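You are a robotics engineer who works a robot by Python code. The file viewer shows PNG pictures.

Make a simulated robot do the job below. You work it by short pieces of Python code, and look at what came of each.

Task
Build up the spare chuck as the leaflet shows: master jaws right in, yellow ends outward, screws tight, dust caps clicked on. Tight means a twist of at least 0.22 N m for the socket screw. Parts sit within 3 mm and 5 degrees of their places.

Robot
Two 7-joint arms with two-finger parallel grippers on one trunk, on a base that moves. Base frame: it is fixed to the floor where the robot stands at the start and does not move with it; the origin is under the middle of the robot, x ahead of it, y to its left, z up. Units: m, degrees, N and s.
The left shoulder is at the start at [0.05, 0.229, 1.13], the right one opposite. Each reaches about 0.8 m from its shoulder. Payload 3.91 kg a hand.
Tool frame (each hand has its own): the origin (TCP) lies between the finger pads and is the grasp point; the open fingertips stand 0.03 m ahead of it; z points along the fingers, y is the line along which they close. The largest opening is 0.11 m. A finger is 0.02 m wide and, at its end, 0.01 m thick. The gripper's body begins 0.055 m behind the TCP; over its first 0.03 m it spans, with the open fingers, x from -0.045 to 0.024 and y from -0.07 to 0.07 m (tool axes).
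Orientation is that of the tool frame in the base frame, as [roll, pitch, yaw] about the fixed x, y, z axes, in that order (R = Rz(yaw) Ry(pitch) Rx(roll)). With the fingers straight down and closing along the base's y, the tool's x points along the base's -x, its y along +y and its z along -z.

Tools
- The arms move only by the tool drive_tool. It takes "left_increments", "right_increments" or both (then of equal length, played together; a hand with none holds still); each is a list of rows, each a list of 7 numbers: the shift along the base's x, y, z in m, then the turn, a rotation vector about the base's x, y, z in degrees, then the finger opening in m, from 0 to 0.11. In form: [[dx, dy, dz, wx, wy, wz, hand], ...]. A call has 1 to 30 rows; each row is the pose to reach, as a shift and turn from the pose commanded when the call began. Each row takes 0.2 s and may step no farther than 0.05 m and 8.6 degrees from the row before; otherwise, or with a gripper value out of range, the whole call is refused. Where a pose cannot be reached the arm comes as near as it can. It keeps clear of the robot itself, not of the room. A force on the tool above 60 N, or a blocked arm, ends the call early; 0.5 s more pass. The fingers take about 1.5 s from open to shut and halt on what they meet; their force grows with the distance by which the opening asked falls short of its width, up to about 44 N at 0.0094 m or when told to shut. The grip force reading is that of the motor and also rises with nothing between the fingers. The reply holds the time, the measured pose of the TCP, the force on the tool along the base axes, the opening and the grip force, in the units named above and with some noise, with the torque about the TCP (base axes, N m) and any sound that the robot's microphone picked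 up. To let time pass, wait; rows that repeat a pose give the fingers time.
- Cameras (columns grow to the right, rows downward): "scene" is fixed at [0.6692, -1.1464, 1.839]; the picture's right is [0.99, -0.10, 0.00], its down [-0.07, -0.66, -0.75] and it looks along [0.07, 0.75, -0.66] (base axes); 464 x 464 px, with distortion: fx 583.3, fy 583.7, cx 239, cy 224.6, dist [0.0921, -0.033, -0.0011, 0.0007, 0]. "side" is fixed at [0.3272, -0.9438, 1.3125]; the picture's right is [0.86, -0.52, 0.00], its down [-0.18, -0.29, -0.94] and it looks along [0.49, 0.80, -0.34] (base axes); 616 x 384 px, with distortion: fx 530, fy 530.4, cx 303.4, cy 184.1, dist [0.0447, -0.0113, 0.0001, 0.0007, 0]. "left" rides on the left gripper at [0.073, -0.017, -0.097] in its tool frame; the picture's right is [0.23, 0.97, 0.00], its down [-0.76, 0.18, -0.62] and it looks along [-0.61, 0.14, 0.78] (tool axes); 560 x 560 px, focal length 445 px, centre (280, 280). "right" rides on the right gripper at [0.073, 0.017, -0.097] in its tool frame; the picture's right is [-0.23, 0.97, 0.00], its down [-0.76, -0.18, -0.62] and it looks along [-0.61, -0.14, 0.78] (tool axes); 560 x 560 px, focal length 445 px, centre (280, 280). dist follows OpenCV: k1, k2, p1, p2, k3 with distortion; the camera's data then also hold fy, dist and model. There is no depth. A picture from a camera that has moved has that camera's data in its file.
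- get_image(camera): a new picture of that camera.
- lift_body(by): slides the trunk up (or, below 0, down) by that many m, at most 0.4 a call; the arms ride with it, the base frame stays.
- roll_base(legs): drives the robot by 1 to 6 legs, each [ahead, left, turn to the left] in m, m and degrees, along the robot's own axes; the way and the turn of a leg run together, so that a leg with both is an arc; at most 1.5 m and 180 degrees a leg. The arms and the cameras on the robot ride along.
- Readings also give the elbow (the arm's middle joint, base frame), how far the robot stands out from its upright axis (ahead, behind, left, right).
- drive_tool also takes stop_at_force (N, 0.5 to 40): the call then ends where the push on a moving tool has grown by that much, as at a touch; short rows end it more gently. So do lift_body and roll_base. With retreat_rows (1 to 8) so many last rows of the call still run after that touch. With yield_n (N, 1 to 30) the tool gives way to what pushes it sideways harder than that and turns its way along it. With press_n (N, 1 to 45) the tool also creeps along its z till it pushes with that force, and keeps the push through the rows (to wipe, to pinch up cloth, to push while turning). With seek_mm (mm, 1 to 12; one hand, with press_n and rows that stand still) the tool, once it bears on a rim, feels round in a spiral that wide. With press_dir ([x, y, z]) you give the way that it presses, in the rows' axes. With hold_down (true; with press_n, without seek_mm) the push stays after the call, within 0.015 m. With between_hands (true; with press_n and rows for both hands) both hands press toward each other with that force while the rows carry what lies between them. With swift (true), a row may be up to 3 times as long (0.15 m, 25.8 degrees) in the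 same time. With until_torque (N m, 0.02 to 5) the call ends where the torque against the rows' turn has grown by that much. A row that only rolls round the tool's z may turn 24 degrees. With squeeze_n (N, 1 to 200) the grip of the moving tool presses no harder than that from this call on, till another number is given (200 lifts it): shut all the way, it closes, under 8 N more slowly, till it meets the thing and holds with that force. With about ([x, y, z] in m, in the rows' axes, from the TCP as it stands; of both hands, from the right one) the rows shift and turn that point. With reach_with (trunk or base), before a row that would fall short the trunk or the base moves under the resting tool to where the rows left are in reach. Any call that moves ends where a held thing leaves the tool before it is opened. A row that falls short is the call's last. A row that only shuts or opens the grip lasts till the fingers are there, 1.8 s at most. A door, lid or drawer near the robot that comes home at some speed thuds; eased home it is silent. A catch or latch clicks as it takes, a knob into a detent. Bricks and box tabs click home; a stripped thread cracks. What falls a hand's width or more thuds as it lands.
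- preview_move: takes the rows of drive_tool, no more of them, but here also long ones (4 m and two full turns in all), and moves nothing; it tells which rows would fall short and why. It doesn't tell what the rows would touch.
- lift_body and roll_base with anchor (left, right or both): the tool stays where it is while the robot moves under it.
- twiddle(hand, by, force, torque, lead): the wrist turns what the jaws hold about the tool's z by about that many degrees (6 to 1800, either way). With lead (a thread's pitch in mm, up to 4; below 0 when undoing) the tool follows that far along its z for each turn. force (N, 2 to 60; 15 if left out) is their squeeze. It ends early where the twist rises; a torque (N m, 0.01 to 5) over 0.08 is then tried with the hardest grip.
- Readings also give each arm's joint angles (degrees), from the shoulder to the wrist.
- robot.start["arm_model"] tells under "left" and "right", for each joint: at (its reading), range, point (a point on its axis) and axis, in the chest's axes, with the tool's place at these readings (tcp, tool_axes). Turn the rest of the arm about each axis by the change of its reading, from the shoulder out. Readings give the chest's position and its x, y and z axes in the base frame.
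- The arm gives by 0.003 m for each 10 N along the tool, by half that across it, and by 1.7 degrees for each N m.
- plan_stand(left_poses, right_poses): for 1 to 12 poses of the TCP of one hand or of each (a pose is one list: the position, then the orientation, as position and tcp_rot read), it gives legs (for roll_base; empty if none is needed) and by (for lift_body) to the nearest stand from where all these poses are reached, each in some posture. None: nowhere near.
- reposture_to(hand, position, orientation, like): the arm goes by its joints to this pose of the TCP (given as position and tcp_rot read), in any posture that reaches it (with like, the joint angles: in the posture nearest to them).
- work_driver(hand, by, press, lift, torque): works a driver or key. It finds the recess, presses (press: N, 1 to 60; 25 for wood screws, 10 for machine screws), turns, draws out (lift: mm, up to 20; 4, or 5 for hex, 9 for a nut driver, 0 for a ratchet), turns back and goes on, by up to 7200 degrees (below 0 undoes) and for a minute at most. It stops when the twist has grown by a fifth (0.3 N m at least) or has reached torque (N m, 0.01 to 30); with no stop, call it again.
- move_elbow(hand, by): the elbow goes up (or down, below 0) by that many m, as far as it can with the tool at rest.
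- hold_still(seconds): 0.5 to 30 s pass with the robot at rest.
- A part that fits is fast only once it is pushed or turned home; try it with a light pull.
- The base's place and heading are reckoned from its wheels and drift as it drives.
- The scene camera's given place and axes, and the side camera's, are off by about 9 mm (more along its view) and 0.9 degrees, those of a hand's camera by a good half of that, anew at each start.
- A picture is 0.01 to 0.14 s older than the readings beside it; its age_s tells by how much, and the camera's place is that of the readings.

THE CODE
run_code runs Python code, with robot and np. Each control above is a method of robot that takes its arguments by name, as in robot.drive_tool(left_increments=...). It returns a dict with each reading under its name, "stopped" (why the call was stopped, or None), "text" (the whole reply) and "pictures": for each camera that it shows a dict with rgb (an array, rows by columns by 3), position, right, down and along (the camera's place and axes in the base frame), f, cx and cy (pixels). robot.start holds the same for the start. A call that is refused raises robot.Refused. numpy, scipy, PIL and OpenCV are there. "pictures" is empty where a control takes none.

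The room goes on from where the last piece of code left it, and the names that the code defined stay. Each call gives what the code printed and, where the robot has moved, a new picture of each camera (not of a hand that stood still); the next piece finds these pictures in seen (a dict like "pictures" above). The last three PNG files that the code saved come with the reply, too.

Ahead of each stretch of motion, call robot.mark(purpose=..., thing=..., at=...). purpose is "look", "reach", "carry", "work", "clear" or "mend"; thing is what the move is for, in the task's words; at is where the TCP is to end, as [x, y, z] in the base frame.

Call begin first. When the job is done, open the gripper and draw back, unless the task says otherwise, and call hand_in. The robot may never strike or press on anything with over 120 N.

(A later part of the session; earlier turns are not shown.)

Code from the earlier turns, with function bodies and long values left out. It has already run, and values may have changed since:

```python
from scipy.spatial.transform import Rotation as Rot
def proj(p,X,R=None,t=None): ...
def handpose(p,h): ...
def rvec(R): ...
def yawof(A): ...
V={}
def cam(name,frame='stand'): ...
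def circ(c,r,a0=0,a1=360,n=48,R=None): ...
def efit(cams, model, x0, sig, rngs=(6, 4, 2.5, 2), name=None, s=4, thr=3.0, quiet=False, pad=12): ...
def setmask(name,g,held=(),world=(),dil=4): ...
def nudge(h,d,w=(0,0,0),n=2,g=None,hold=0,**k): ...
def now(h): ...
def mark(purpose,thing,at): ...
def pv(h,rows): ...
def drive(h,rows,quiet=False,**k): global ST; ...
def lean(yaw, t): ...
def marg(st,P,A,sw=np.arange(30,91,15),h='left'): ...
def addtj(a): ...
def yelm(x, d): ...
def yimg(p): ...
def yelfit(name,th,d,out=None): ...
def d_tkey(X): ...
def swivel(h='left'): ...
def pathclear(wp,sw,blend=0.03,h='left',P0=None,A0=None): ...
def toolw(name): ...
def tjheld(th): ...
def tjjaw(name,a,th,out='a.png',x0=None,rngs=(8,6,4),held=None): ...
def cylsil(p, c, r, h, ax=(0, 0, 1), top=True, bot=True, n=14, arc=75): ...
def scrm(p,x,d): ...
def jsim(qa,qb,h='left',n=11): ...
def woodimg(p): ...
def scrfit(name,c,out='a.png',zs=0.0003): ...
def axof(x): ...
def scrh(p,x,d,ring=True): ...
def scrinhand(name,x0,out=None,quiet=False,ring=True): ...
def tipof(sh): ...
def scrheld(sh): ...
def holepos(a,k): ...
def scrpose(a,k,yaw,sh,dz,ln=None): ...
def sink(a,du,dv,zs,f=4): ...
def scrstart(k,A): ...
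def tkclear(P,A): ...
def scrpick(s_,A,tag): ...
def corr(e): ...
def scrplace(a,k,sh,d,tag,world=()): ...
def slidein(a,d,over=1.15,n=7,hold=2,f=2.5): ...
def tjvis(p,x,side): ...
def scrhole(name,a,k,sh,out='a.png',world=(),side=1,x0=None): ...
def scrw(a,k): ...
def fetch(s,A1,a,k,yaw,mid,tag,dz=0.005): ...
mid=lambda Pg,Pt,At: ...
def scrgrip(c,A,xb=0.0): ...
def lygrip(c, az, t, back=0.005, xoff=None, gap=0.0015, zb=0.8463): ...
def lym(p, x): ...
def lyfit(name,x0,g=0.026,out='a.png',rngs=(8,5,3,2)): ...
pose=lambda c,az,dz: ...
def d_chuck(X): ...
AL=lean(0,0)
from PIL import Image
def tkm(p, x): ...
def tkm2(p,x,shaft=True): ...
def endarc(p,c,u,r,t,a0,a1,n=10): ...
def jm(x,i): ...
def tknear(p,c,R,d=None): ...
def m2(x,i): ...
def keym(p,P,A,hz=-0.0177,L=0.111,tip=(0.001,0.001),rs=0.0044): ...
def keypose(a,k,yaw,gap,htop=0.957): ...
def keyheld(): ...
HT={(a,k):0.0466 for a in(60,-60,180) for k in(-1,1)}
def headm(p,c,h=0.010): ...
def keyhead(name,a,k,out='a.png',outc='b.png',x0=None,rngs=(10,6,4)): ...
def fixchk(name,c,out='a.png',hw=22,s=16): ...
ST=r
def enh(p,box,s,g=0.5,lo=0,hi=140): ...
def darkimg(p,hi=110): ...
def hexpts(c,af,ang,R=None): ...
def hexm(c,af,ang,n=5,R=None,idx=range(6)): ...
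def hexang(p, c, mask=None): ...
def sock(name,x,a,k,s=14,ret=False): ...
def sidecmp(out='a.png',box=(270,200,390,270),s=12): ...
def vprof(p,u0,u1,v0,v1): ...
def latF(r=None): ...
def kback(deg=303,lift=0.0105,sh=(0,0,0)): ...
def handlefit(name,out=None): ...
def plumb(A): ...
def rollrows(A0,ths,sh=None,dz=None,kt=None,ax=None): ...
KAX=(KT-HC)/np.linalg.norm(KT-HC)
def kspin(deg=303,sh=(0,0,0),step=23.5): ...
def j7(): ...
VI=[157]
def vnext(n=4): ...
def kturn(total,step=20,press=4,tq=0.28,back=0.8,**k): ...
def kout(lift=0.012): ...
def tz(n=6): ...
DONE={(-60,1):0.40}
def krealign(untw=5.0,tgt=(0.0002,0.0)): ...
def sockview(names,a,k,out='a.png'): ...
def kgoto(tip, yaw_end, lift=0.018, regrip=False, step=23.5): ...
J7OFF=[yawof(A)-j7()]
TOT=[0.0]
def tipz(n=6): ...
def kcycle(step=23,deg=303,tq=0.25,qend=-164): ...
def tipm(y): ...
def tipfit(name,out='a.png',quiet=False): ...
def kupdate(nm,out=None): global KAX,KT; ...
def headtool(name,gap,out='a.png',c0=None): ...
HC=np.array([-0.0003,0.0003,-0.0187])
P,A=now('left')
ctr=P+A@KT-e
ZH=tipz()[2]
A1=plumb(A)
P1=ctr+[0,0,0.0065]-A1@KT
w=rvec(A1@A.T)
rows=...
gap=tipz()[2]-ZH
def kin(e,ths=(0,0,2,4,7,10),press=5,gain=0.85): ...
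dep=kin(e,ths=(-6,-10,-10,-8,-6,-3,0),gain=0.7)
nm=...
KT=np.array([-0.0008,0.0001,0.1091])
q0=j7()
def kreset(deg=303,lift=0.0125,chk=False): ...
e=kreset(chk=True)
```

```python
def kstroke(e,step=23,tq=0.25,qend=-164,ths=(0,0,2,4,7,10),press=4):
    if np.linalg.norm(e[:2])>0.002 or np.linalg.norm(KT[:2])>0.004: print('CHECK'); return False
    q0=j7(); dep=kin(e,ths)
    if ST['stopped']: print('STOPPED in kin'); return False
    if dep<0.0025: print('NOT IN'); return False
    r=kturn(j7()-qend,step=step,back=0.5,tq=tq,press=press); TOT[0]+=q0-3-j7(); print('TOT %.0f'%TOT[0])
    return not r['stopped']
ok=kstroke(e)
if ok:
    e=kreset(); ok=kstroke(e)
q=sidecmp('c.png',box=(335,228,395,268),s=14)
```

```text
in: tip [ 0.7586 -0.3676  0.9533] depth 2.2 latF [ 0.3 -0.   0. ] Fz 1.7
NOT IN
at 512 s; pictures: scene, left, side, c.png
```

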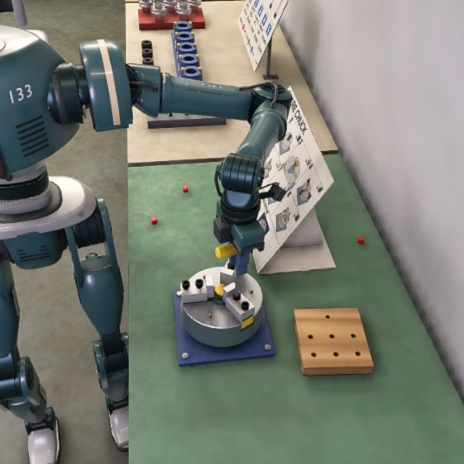

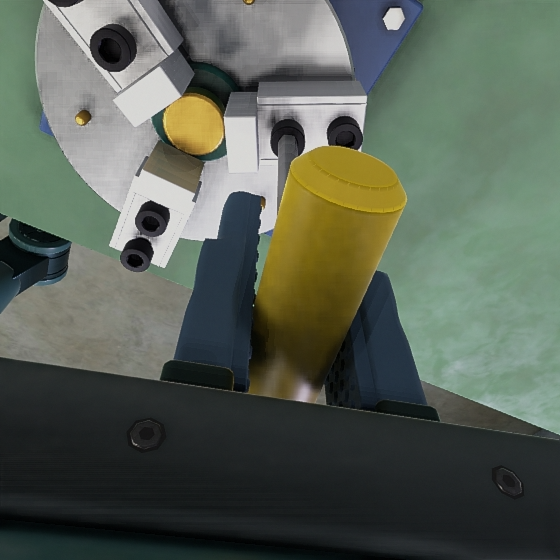

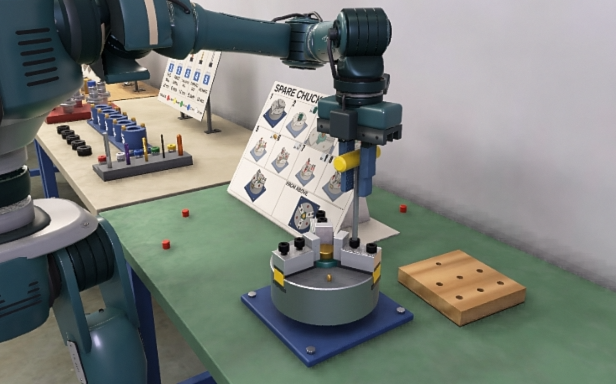

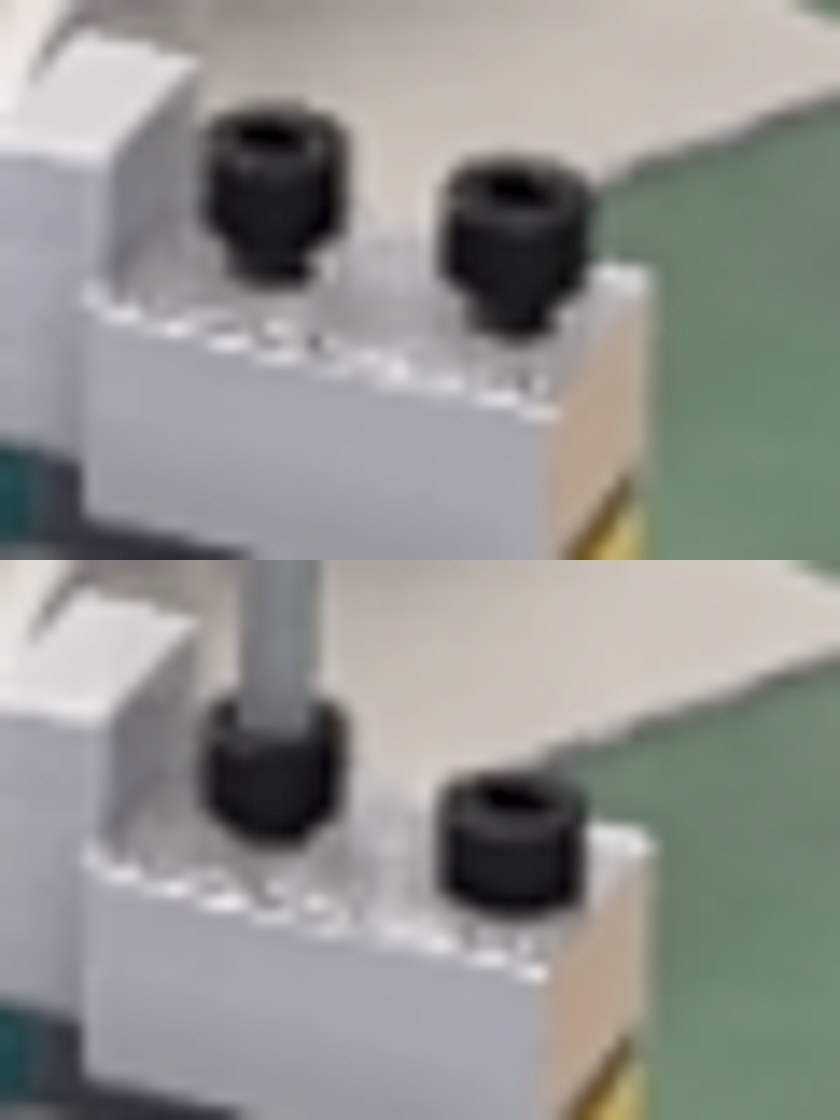

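```python
def kin(e,ths=(0,0,2,4,7,10),press=6.5,gain=0.85):
    P,A=now('left'); z0=tipz()[2]; sh=-gain*np.r_[e[:2],0]; dz=-max(0,e[2]-0.004)
    r=drive('left',rollrows(A,[-t for t in ths],sh=[sh]*len(ths),dz=[dz*min(1,(i+1)/2) for i in range(len(ths))],ax=[0,0,1]),press_n=press,press_dir=[0,0,-1],until_torque=0.25,quiet=True)
    T=tipz(); dep=z0-T[2]-e[2]; print('  in: tip',T.round(4),'depth %.1f'%(dep*1000),'latF',latF().round(1),'Fz',r['left_wrist_force'][2]); return dep
q0=j7(); r=kturn(j7()+164,step=23,back=0.5,tq=0.25,press=5); TOT[0]+=q0-j7()+7; print(TOT)
ok=not r['stopped']
if ok:
    e=kreset(); ok=kstroke(e)
q=sidecmp('c.png',box=(335,228,395,268),s=14)
```

```text
515.4 left pos [ 0.7602 -0.366   1.0583] F [1.3 1.4 3.1] T [ 0.07 -0.23  0.03] grip 0.0209 40.3 q [40, 78, -37, 116, -96, 97, -164]
  turned 293 tip [ 0.7604 -0.3689  0.9485] latF [2.1 0.6 0. ]
[889.7]
  KT [ -2.38   1.4  109.1 ]
  gap 5.8
  tip-head tool [ 1.6   1.4  -5.78] map [ 2.08 -0.48  5.78] score 1348
  tip-head tool [-0.07 -0.28 -5.25] map [-0.19  0.21  5.25] score 1276
  in: tip [ 0.7598 -0.367   0.9489] depth 5.2 latF [0.2 0.1 0. ] Fz 8.0
525.0 left pos [ 0.7605 -0.3655  1.0569] F [0.1 1.5 3.1] T [ 0.13 -0.08  0.04] grip 0.0209 40.8 q [39, 79, -36, 116, -96, 96, -164]
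  turned 292 tip [ 0.76   -0.3666  0.9469] latF [0.7 1.2 0. ]
TOT 1189
at 525 s; pictures: scene, left, side, b.png, a.png, c.png
```

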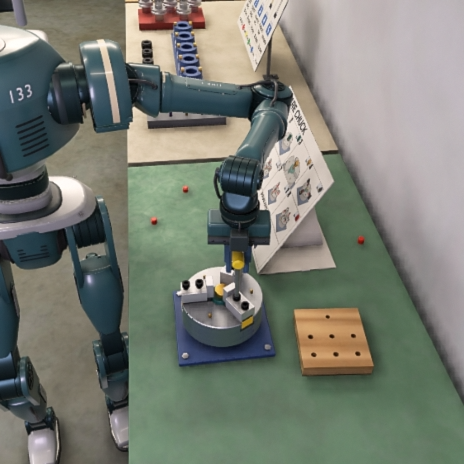

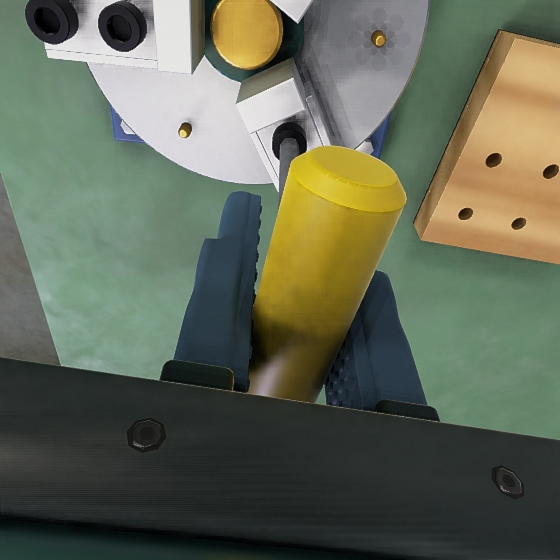

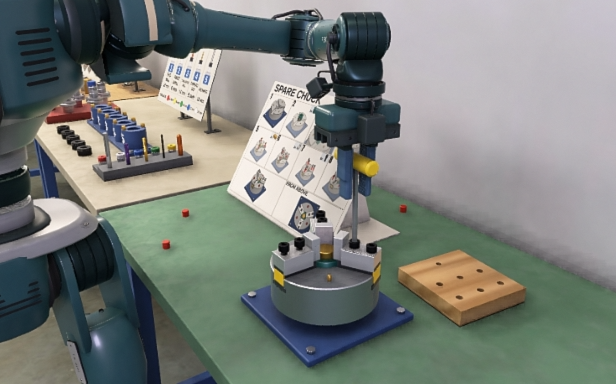

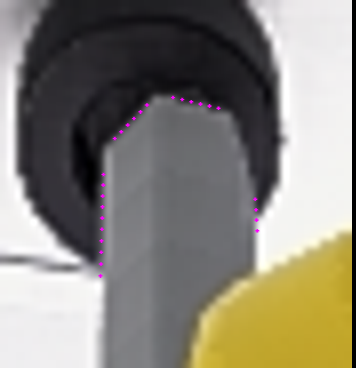

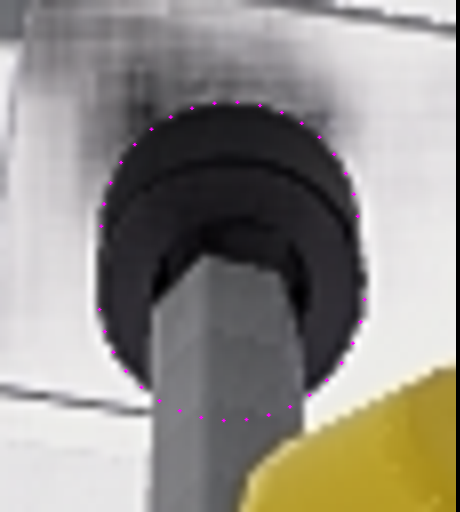

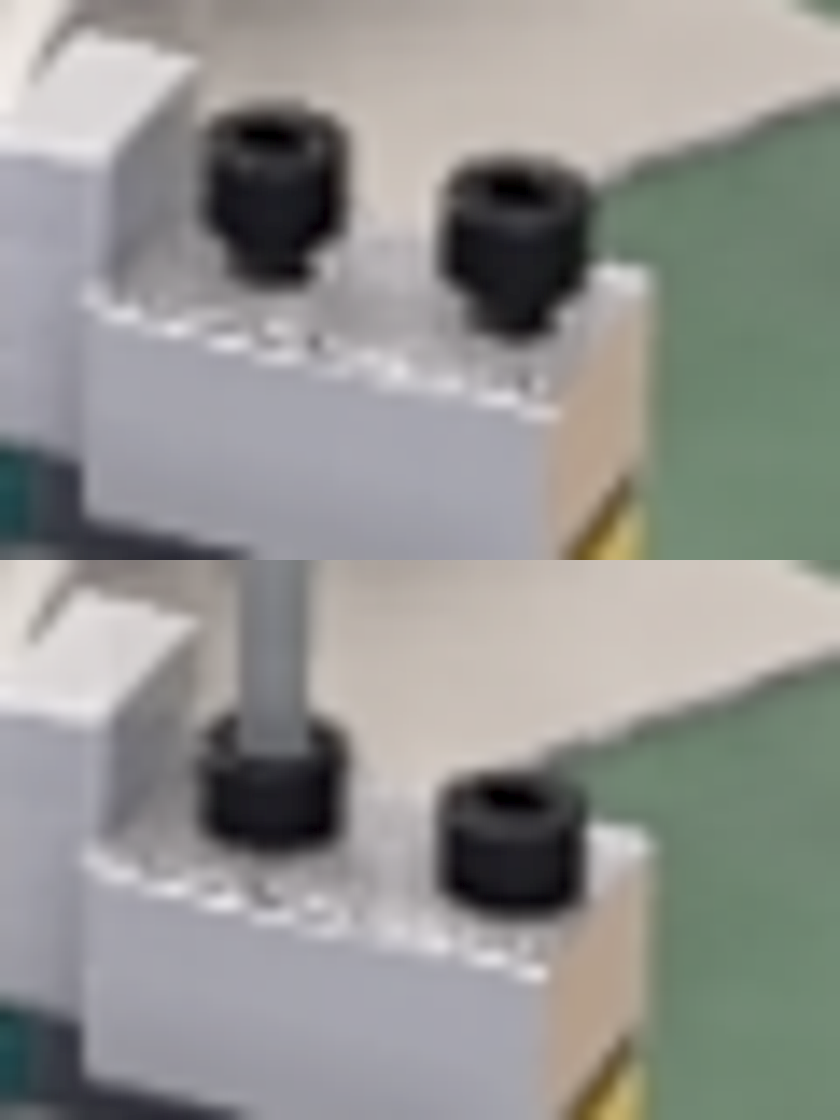

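```python
def kturn(total,step=20,press=4,tq=0.28,back=0.8,fast=0,**k):
    P,A=now('left'); ax=-A[:,2]; rows=[]
    nf=int(np.ceil(fast/22)); ths=list(fast*np.arange(1,nf+1)/max(nf,1)); n=min(30-nf,int(np.ceil((total-fast)/step))); st_=min(step*1.1,(total-fast)/n); ths+=list(fast+st_*np.arange(1,n+1))
    for t in ths:
        t=-t; f=back*min(1,abs(t)/200); kt=KT*[1-f,1-f,1]; R=Rot.from_rotvec(np.radians(t)*ax).as_matrix()
        rows.append([float(v) for v in list(A@KT-R@A@kt)+list(ax*t)+[0.0]])
    q0=j7(); r=drive('left',rows,press_n=press,until_torque=tq,**k)
    print('  turned %.0f tip'%(q0-j7()),tipz().round(4),'latF',latF().round(1)); return r
def kstroke(e,step=23,tq=0.25,qend=-164,ths=(0,0,2,4,7,10),press=4,fast=0):
    if np.linalg.norm(e[:2])>0.002 or np.linalg.norm(KT[:2])>0.0042: print('CHECK'); return False
    q0=j7(); dep=kin(e,ths)
    if ST['stopped']: print('STOPPED in kin'); return False
    if dep<0.002: print('NOT IN'); return False
    r=kturn(j7()-qend,step=step,back=0.5,tq=tq,press=press,fast=fast); TOT[0]+=q0-3-j7(); print('TOT %.0f'%TOT[0])
    return not r['stopped']
e=kreset(); ok=kstroke(e,step=7.5,fast=100,tq=0.26,press=5)
q=sidecmp('c.png',box=(335,228,395,268),s=14)
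```

```text
KT [ -2.55   7.78 109.1 ]
  gap 6.4
  tip-head tool [-0.14  7.53 -6.44] map [ 3.48 -6.69  6.43] score 1620
CHECK
at 529 s; pictures: scene, left, side, b.png, a.png, c.png
```

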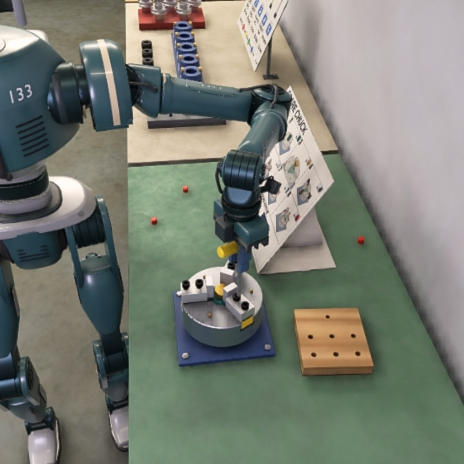

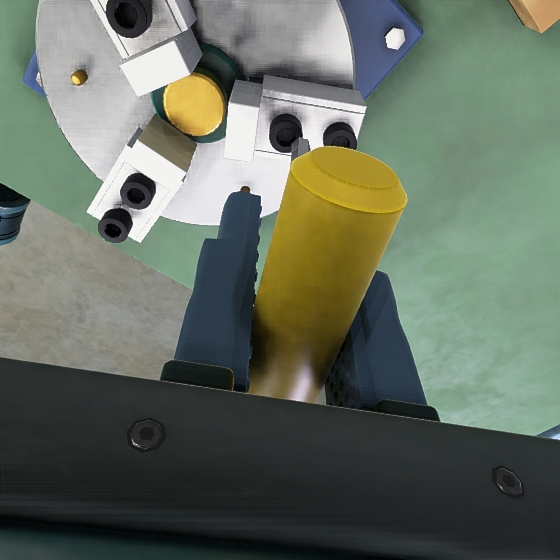

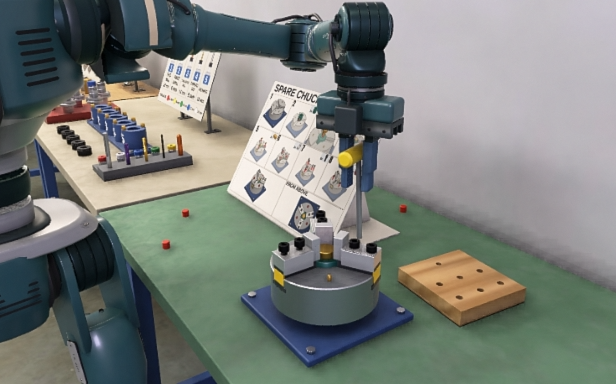

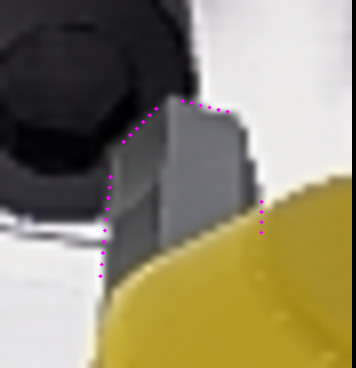

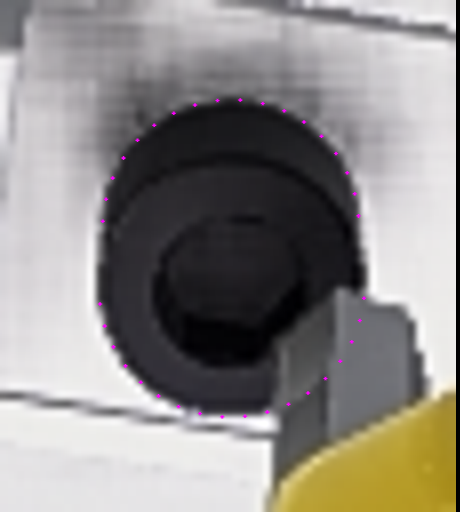

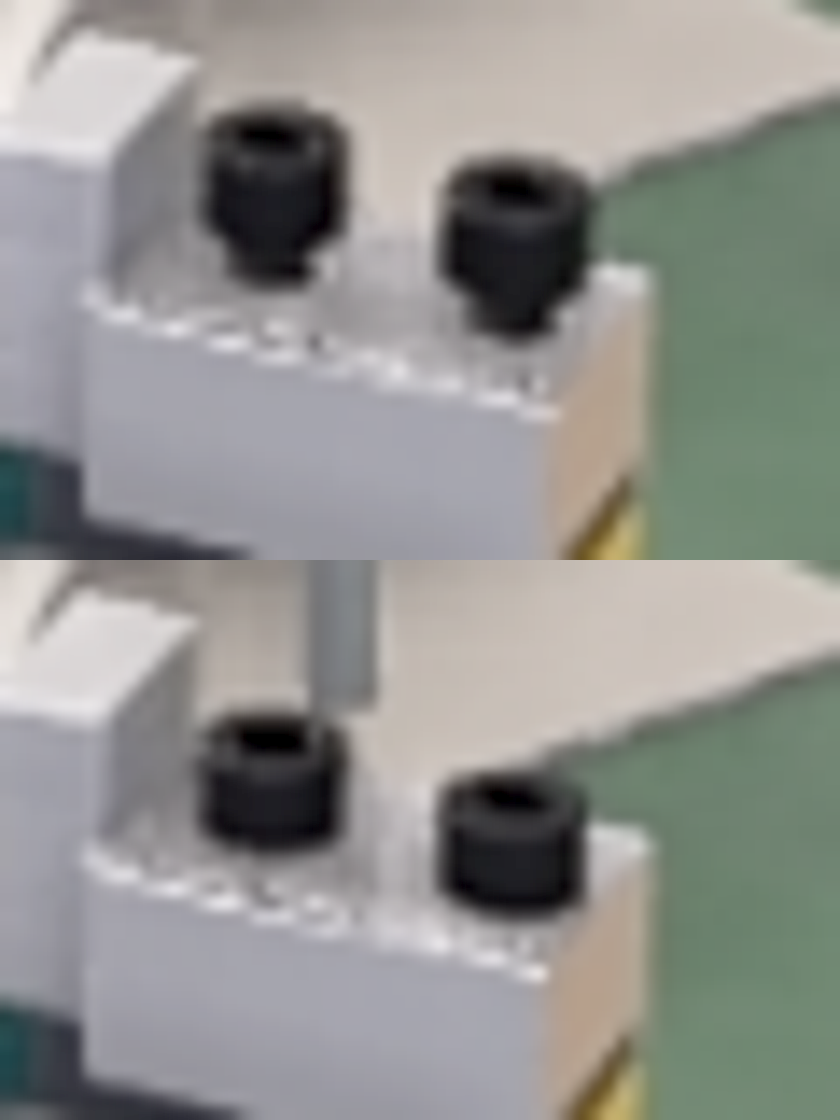

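```python
def kplumb(e,gap=0.005):
    P,A=now('left'); ctr=P+A@KT-e; zh=tipz()[2]-e[2]; A1=plumb(A); P1=ctr+[0,0,gap]-A1@KT; w=rvec(A1@A.T)
    mark('mend','T-handle hex key',P1)
    r=nudge('left',P1-P,w=w,n=3,quiet=True); nm=vnext(); g=tipz()[2]-zh; return headtool(nm,g)
def kmend(e,ths=(0,0,2,4,7,10)):
    global KT
    e=kplumb(e)
    if np.linalg.norm(e[:2])>0.002:
        zh=tipz()[2]-e[2]; nudge('left',-0.8*np.r_[e[:2],0],n=1,quiet=True); e=headtool(vnext(),tipz()[2]-zh)
    dep=kin(e,ths)
    if dep<0.003 or ST['stopped']: print('NOT IN'); return False
    krealign(untw=0.0,tgt=(0.0006,0.0003)); nm=vnext(); hf=handlefit(nm); HC[2]=hf[2]/1000; KT=np.array([0,0,0.1284+HC[2]])
    e=headtool(nm,-0.0057); P,A=now('left'); KT[:2]=-(A.T@e)[:2]; print('  KT',(KT*1000).round(2),hf)
    mark('work','socket screw',P-[0,0,0.001]); return True
if kmend(e):
    q0=j7(); r=kturn(j7()+164,step=7.5,back=0.5,tq=0.26,press=5,fast=100,squeeze_n=200); TOT[0]+=q0-j7()+7; print(TOT)
q=sidecmp('c.png',box=(335,228,395,268),s=14)
```

```text
tip-head tool [ 0.98 -1.2  -4.74] map [0.35 1.22 4.82] score 1071
  in: tip [ 0.7591 -0.3666  0.9468] depth 5.8 latF [-0.3  1.9  0. ] Fz 5.3
532.7 left pos [ 0.7569 -0.3685  1.0556] F [-0.6  0.7  5.4] T [ 0.02 -0.06 -0.04] grip 0.0217 7.9 q [34, 76, -30, 116, -99, 99, 129]
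  tip-head tool [-1.01  0.48  5.7 ] map [-0.8  -0.81 -5.7 ] score 1351
  KT [  1.01  -0.48 108.92] [ -0.75   0.81 -19.48   0.08   0.  ]
STOP: stopped in row 27 (left hand): the torque grew by the amount asked; the commanded pose is now the measured one
538.4 left pos [ 0.7598 -0.3663  1.0546] F [ 0.2 -0.5  1.3] T [-0.02 -0.02 -0.02] grip 0.0207 40.8 q [38, 78, -36, 117, -98, 96, -123]
  turned 252 tip [ 0.7597 -0.3678  0.9451] latF [ 0.2 -0.2  0. ]
[1448.4]
at 538 s; pictures: scene, left, side, a.png, c.png
```

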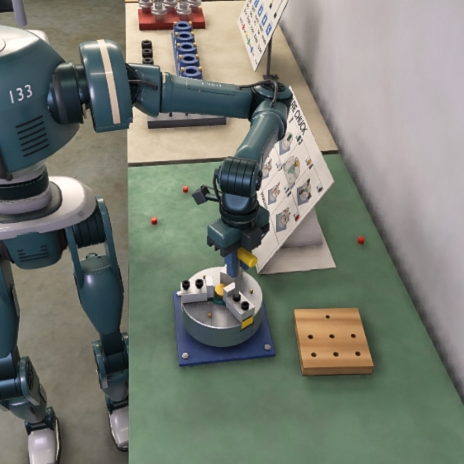

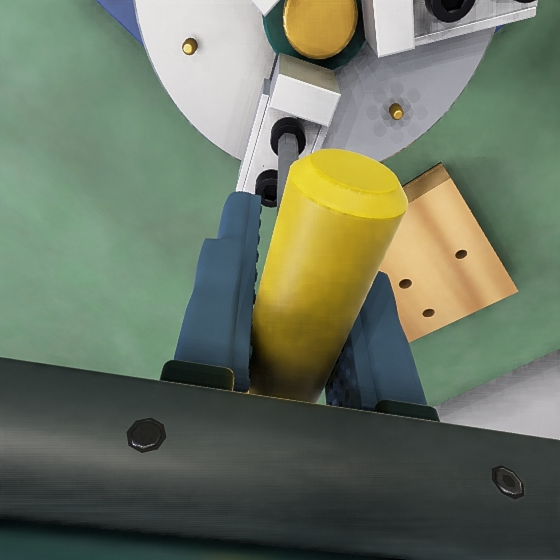

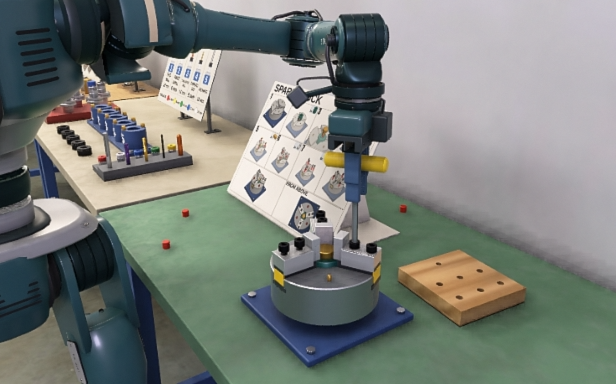

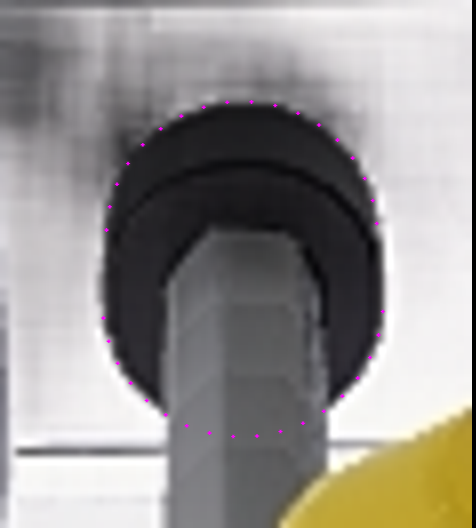

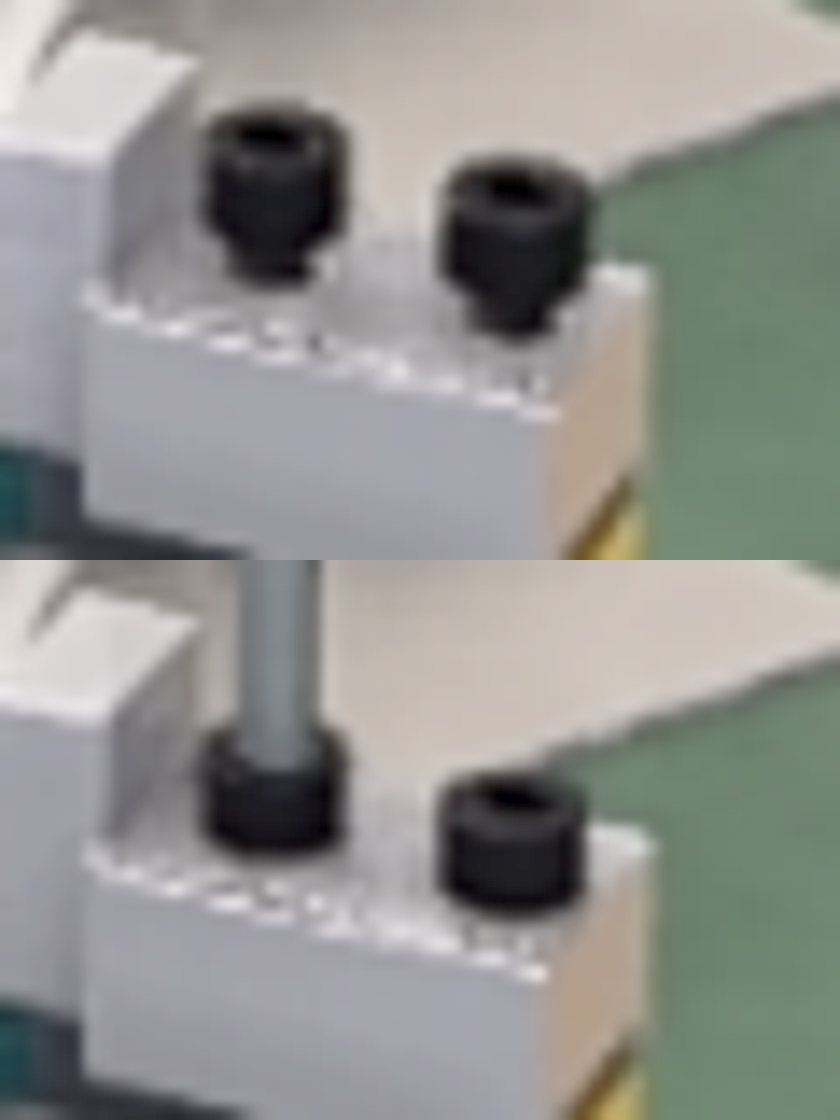

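```python
def kconfirm(first=5.0):
    q0=j7(); P,A=now('left'); r=drive('left',rollrows(A,[-first/2,-first]),quiet=True); t=r['left_wrist_torque'][2]; print('  twist',t,'at',round(q0-j7(),1))
    for i in range(3):
        if t>0.27: break
        P,A=now('left'); r=drive('left',rollrows(A,[-2.0]),quiet=True); t=r['left_wrist_torque'][2]; print('  twist',t,'at',round(q0-j7(),1))
    ex=[l for l in r['text'].split('\n') if not l.startswith(('time','left','right','trunk','robot x','stands','chest'))]; print(ex)
    return t
DONE[(-60,-1)]=kconfirm(); HT[(-60,-1)]=0.0410; HT[(-60,1)]=0.0410
nm=vnext(); hf=handlefit(nm,'b.png'); print(hf); HC[2]=hf[2]/1000; KT[2]=0.1284+HC[2]; e=headtool(nm,-0.0057)
```

```text
twist 0.33 at 4.4
[]
[ -1.46   0.85 -17.65   0.2    0.  ]
  tip-head tool [ 1.35 -1.26  5.7 ] map [-1.75  0.43 -5.72] score 1125
at 539 s; pictures: scene, left, side, b.png, a.png
```

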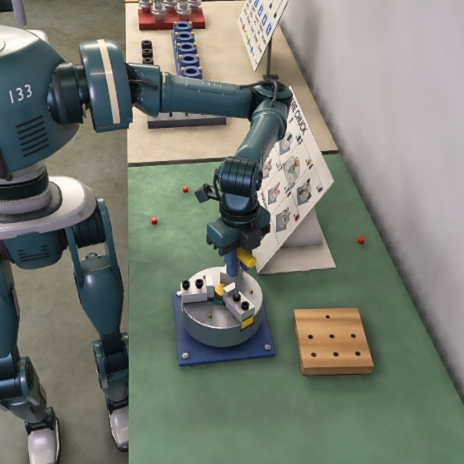

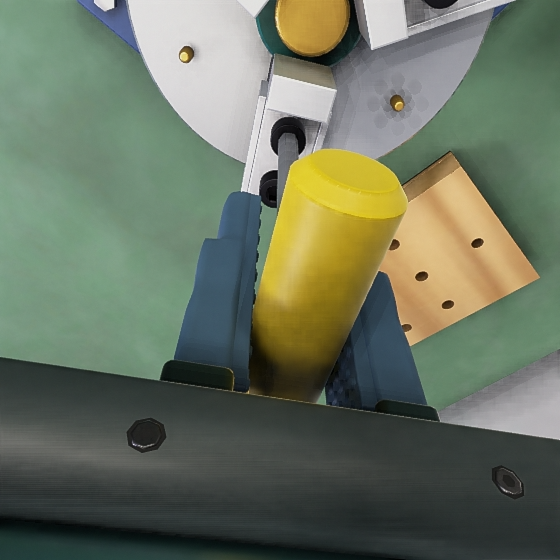

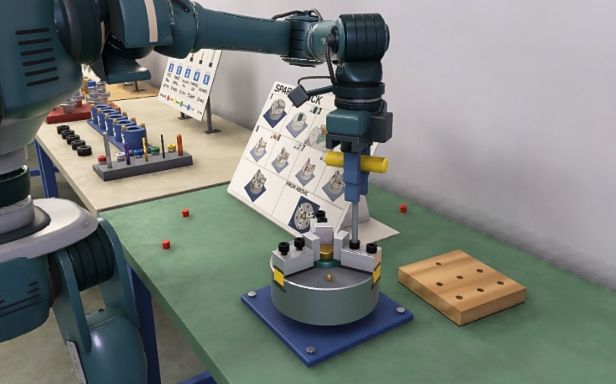

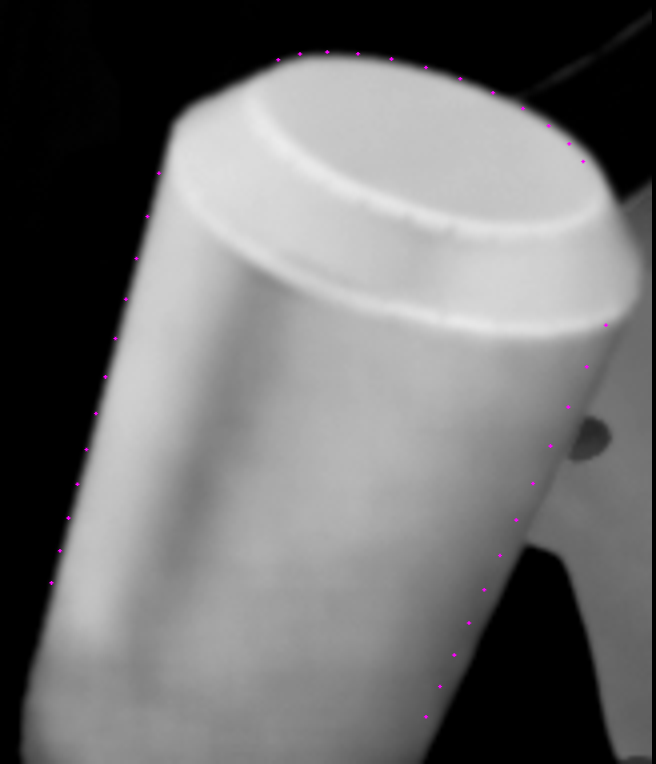

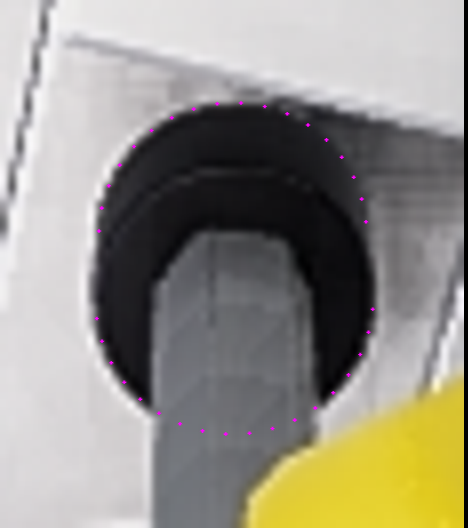

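```python
HC[2]=-0.0198; KT[2]=0.1086; e=headtool(nm,-0.0057,None); P,A=now('left'); KT[:2]-=(A.T@e)[:2]; print(KT)
def visviews(a,k,names):
    out=[]
    for n_ in names:
        setmask(n_,0.021,keyheld(),dil=1); p=cam(n_); c=np.r_[holepos(a,k)[:2],0.9571]; uv=proj(p,circ(c,0.0095,n=12))
        if (uv>2).all() and (uv<557).all() and not p['mask'][uv[:,1].astype(int),uv[:,0].astype(int)].any():
            w=np.array(p['position'])-c; out.append((n_,round(np.degrees(np.arctan2(w[1],w[0]))),round(np.degrees(np.arctan2(np.hypot(*w[:2]),w[2])))))
    return out
names=['l%d'%i for i in range(144,VI[0]+1) if 'l%d'%i in V]
for a in(180,60):
    for k in(-1,1): print(a,k,visviews(a,k,names))
```

```text
tip-head tool [ 0.66 -1.1   5.7 ] map [-1.25 -0.08 -5.71] score 1121
[0.0004 0.0006 0.1086]
180 -1 [('l144', -53, 38), ('l145', -52, 39), ('l147', 4, 31), ('l148', 3, 31), ('l150', -1, 33), ('l151', 0, 33), ('l152', -5, 37), ('l153', -6, 37), ('l156', 1, 34), ('l159', 1, 34), ('l167', 7, 32), ('l169', 7, 32), ('l170', 7, 32), ('l171', 2, 34), ('l172', 1, 34), ('l173', 2, 35), ('l175', 7, 33), ('l176', 8, 33), ('l177', 8, 33), ('l178', 7, 33), ('l179', 5, 33), ('l180', 2, 35)]
180 1 [('l144', -46, 41), ('l145', -45, 41), ('l147', 3, 36), ('l148', 3, 36), ('l150', 0, 38), ('l151', 1, 38), ('l152', -4, 42), ('l153', -4, 42), ('l156', 1, 38), ('l159', 1, 39), ('l162', -43, 44), ('l163', -43, 45), ('l167', 6, 37), ('l169', 6, 37), ('l170', 6, 37), ('l171', 2, 39), ('l172', 1, 38), ('l173', 3, 40), ('l175', 6, 38), ('l176', 7, 38), ('l177', 7, 38), ('l178', 6, 38), ('l179', 5, 38), ('l180', 2, 40)]
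60 -1 [('l146', -52, 37), ('l149', -52, 38), ('l153', -35, 27), ('l171', -28, 22), ('l172', -30, 22), ('l173', -28, 22), ('l180', -30, 22)]
60 1 [('l146', -61, 39), ('l149', -60, 40)]
at 539 s; pictures: none, as the robot has not moved
```

```python
sockview(['l145','l148','l156','l176'],180,-1,'a.png')
sockview(['l145','l148','l156','l176'],180,1,'b.png')
Image.fromarray(np.vstack([np.array(Image.open('a.png')),np.array(Image.open('b.png'))])).save('a.png')
sockview(['l146','l149','l153','l173'],60,-1,'b.png')
sockview(['l146','l149','l146','l149'],60,1,'c.png')
Image.fromarray(np.vstack([np.array(Image.open('b.png')),np.array(Image.open('c.png'))])).save('b.png')
```

```text
l145 [ 0.6872 -0.3267  0.9571] flat az 25.1 amp 8.8 vis 1.00
l148 [ 0.686  -0.3291  0.9571] flat az 21.9 amp 7.2 vis 1.00
l156 [ 0.6866 -0.3295  0.9571] flat az 22.6 amp 5.8 vis 1.00
l176 [ 0.687  -0.3288  0.9571] flat az 20.7 amp 8.7 vis 1.00
l145 [ 0.66   -0.328   0.9571] flat az 38.2 amp 8.7 vis 1.00
l148 [ 0.6588 -0.3304  0.9571] flat az 44.8 amp 5.8 vis 1.00
l156 [ 0.6593 -0.3308  0.9571] flat az 42.4 amp 6.6 vis 1.00
l176 [ 0.6597 -0.3302  0.9571] flat az 43.9 amp 7.5 vis 1.00
l146 [ 0.7553 -0.283   0.9571] flat az 29.7 amp 7.8 vis 1.00
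l149 [ 0.7557 -0.2853  0.9571] flat az 28.2 amp 10.3 vis 1.00
l153 [ 0.756  -0.2849  0.9571] flat az 28.3 amp 7.9 vis 1.00
l173 [ 0.7548 -0.2839  0.9571] flat az 29.1 amp 6.2 vis 1.00
l146 [ 0.7677 -0.2587  0.9571] flat az 47.5 amp 1.7 vis 1.00
l149 [ 0.7682 -0.2612  0.9571] flat az 45.2 amp 3.5 vis 1.00
l146 [ 0.7677 -0.2587  0.9571] flat az 47.5 amp 1.7 vis 1.00
l149 [ 0.7682 -0.2612  0.9571] flat az 45.2 amp 3.5 vis 1.00
at 539 s; pictures: a.png, c.png, b.png
```

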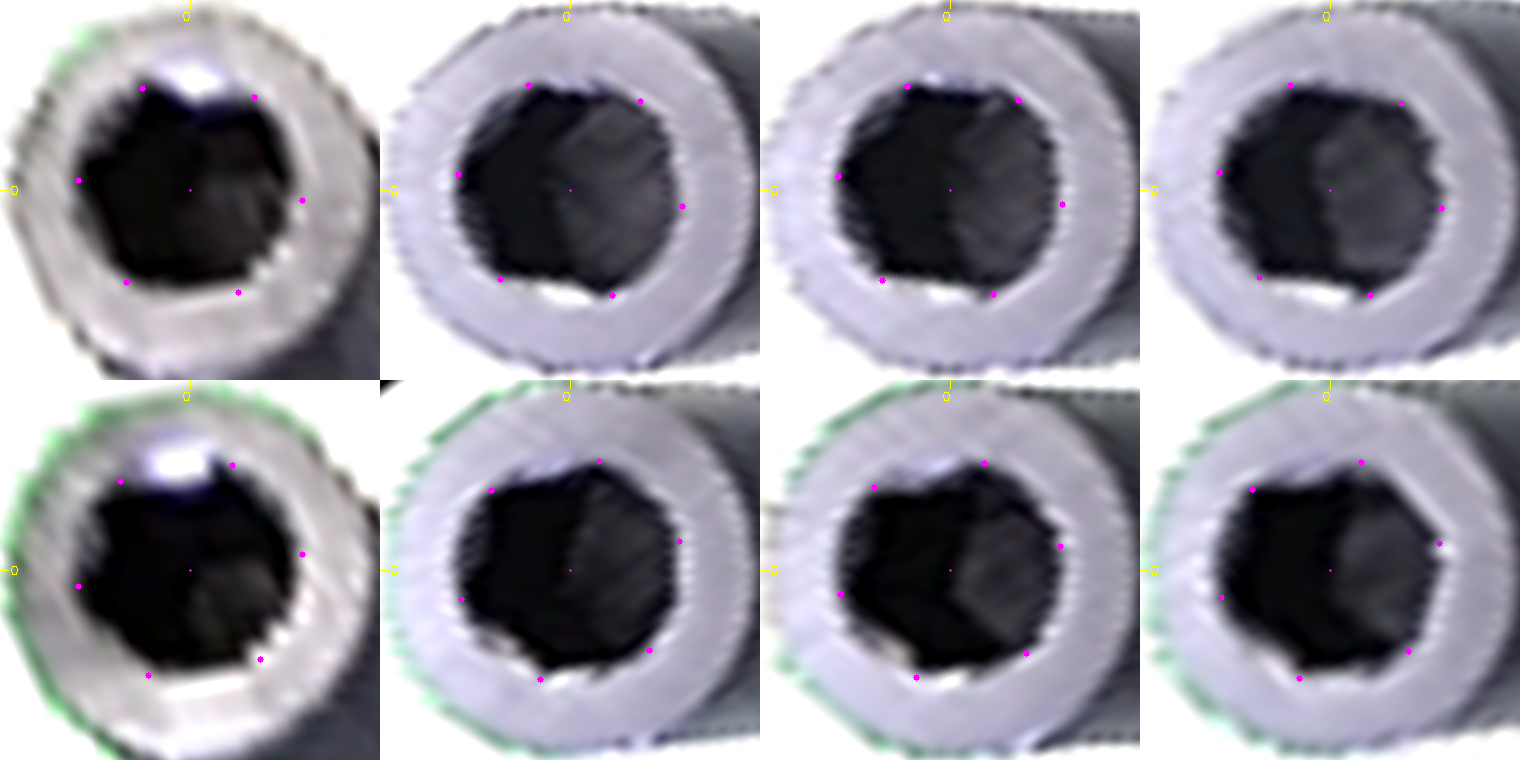

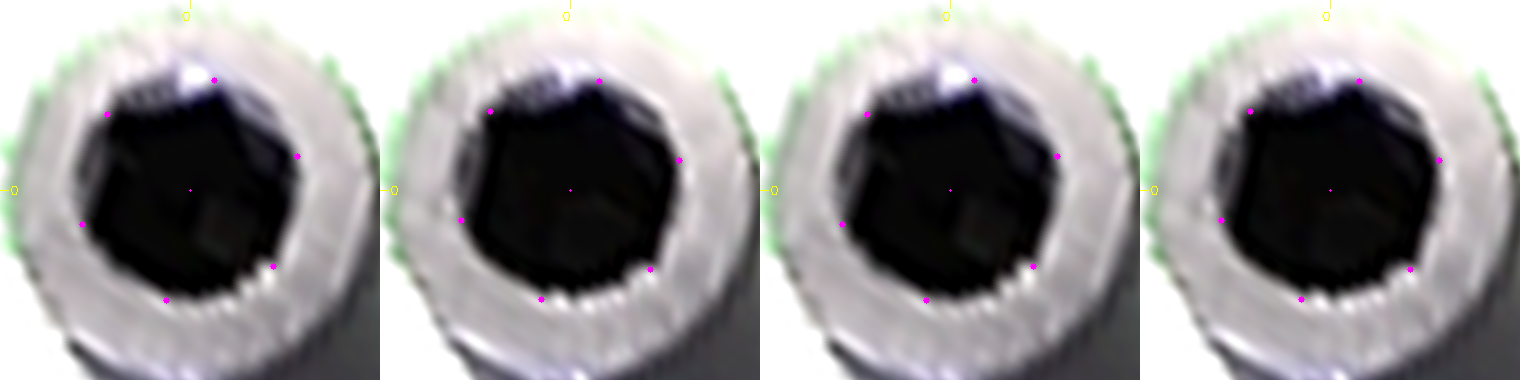

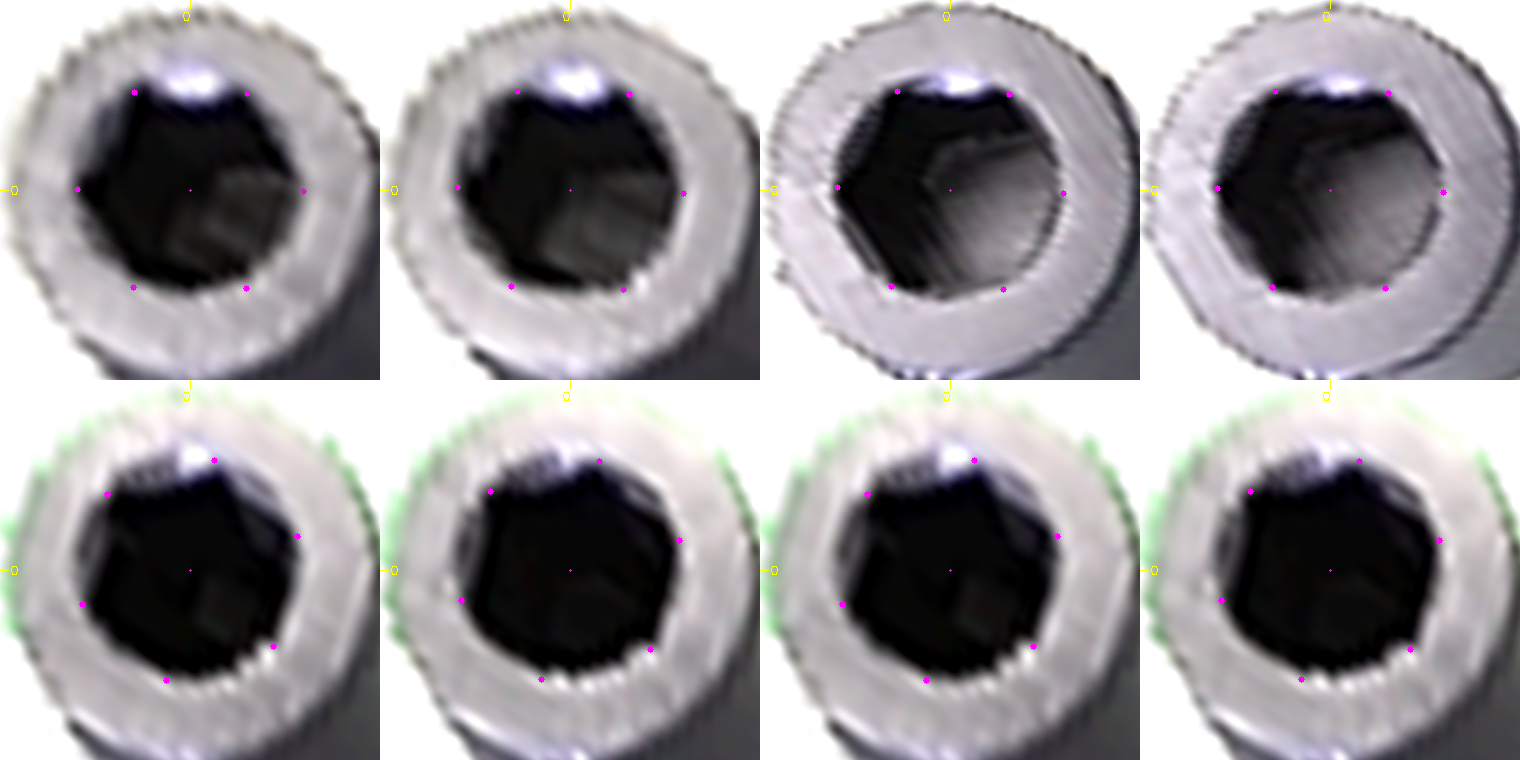

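```python
FL={(180,-1):22,(180,1):43,(60,-1):29,(60,1):46}
HP_={(180,-1):(0.6866,-0.3291),(180,1):(0.6594,-0.3305),(60,-1):(0.7553,-0.2843),(60,1):(0.7680,-0.2602)}
def kleave(lift=0.022,untw=5.0):
    P,A=now('left'); rows=rollrows(A,[untw]*4,dz=[0.001,lift*0.3,lift*0.65,lift],sh=[latF()*0.0003]*4)
    r=drive('left',rows,quiet=True); nm=vnext(); kupdate(nm,'b.png'); return nm
def ktravel(key,yaw_end,gap=0.0065,dry=False):
    tip=np.r_[HP_[key],0.9575+gap]; J7OFF[0]=yawof(now('left')[1])-j7()
    if J7OFF[0]<0: J7OFF[0]+=360
    rows=kgoto(tip,yaw_end,lift=0.0)[3:]
    t=pv('left',rows); 
    if dry or 'short' in t: print(t); return None
    mark('reach','socket screw',tip+[0,0,0.109])
    r=drive('left',rows,swift=True); nm=vnext(); kupdate(nm,'b.png'); g=tipz()[2]-0.9578; print('  gap',round(g*1000,1)); TOT[0]=0
    return headtool(nm,g)
mark('reach','socket screw',np.r_[HP_[(180,-1)],1.073])
nm=kleave(); print(tipz())
e=ktravel((180,-1),209)
```

```text
KT [  0.16   0.72 108.6 ]
[ 0.762  -0.3672  0.9694]
  dyaw 262.9 rows 12 tiltcorr [ 0.21 -0.62  0.  ]
543.1 left pos [ 0.6844 -0.3286  1.0711] F [-0.3  0.3 -1.3] T [-0.04  0.   -0.01] grip 0.0207 40.2 q [34, 77, -30, 133, -94, 100, 156]
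  KT [  0.1    0.69 108.6 ]
  gap 4.4
  tip-head tool [-1.39 -0.9  -4.45] map [-1.64  0.15  4.45] score 1299
at 543 s; pictures: scene, left, side, b.png, a.png
```

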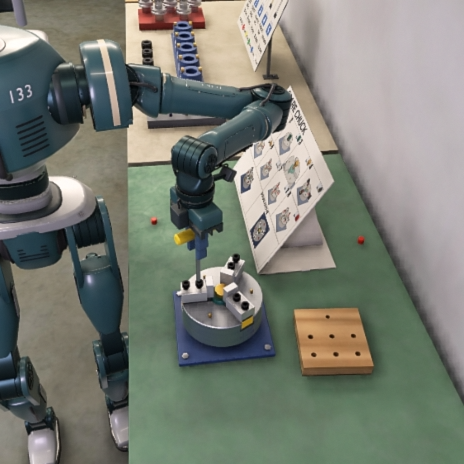

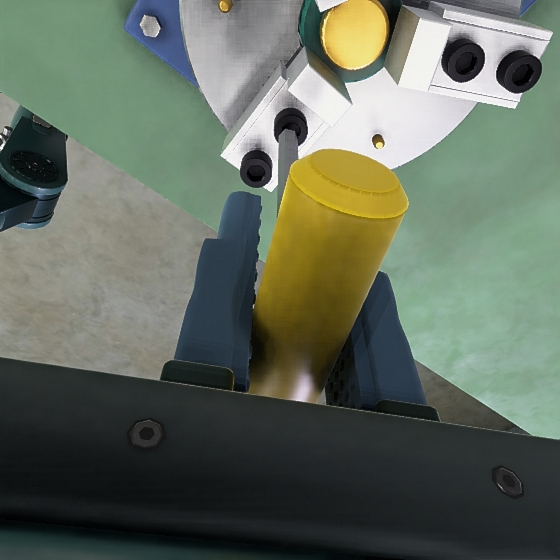

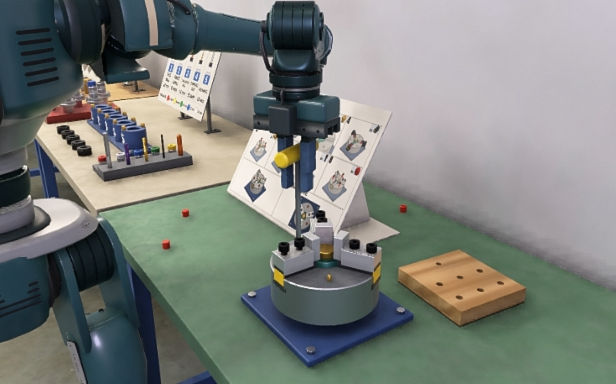

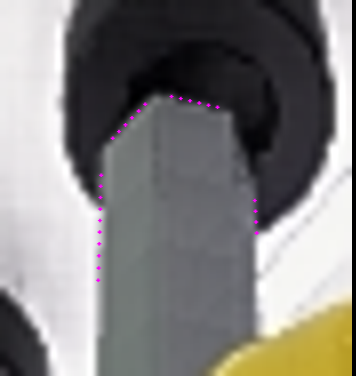

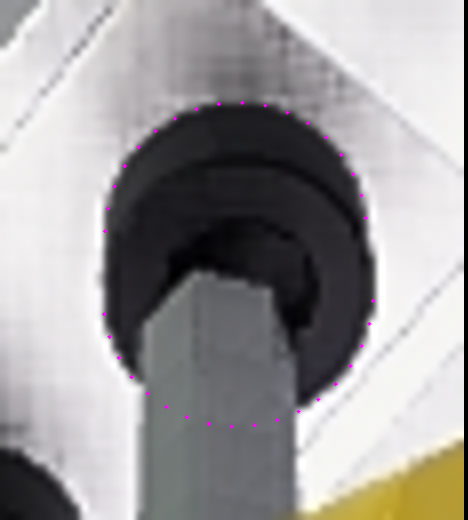

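```python
LOG=[]
def kreset(deg=303,lift=0.0125,untw=3.0):
    z0=tipz()[2]; k0=KT.copy(); P,A=now('left'); F=latF()
    r=drive('left',rollrows(A,[untw]*3,dz=[lift*0.25,lift*0.62,lift],sh=[F*0.0005]*3),quiet=True)
    nm=vnext(); kupdate(nm); k1=KT.copy(); deg-=untw
    P,A=now('left'); n=int(np.ceil(abs(deg)/23.5)); r=drive('left',rollrows(A,list(deg*np.arange(1,n+1)/n)),quiet=True)
    gap=tipz()[2]-z0-0.0057; nm=vnext(); kupdate(nm,'b.png'); print('  gap %.1f'%(gap*1000)); e=headtool(nm,gap); LOG.append((k0,k1,KT.copy(),F))
    if 0.002<np.linalg.norm(e[:2]) and np.linalg.norm(KT[:2])<0.0042:
        nudge('left',-0.8*np.r_[e[:2],0],n=1,quiet=True); gap=tipz()[2]-z0-0.0057; nm=vnext(); e=headtool(nm,gap)
    return e
mark('work','socket screw',now('left')[0]-[0,0,0.016])
ok=kstroke(e,ths=(0,0,3,6,9,12,15,18))
if ok: TOT[0]-=5; e=kreset()
```

```text
in: tip [ 0.6878 -0.3301  0.9511] depth 6.7 latF [-1.5  0.5  0. ] Fz 4.1
548.5 left pos [ 0.6889 -0.3293  1.0592] F [1.7 0.6 2.8] T [ 0.1  -0.16 -0.03] grip 0.0207 40.7 q [37, 78, -35, 132, -96, 98, -164]
  turned 301 tip [ 0.6877 -0.3293  0.9497] latF [1.5 0.9 0. ]
TOT 316
  KT [ -1.29   0.66 108.6 ]
  KT [ -1.34   0.66 108.6 ]
  gap 7.2
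  tip-head tool [ 0.81  1.44 -7.19] map [ 1.17 -1.2   7.18] score 1440
at 552 s; pictures: scene, left, side, b.png, a.png
```

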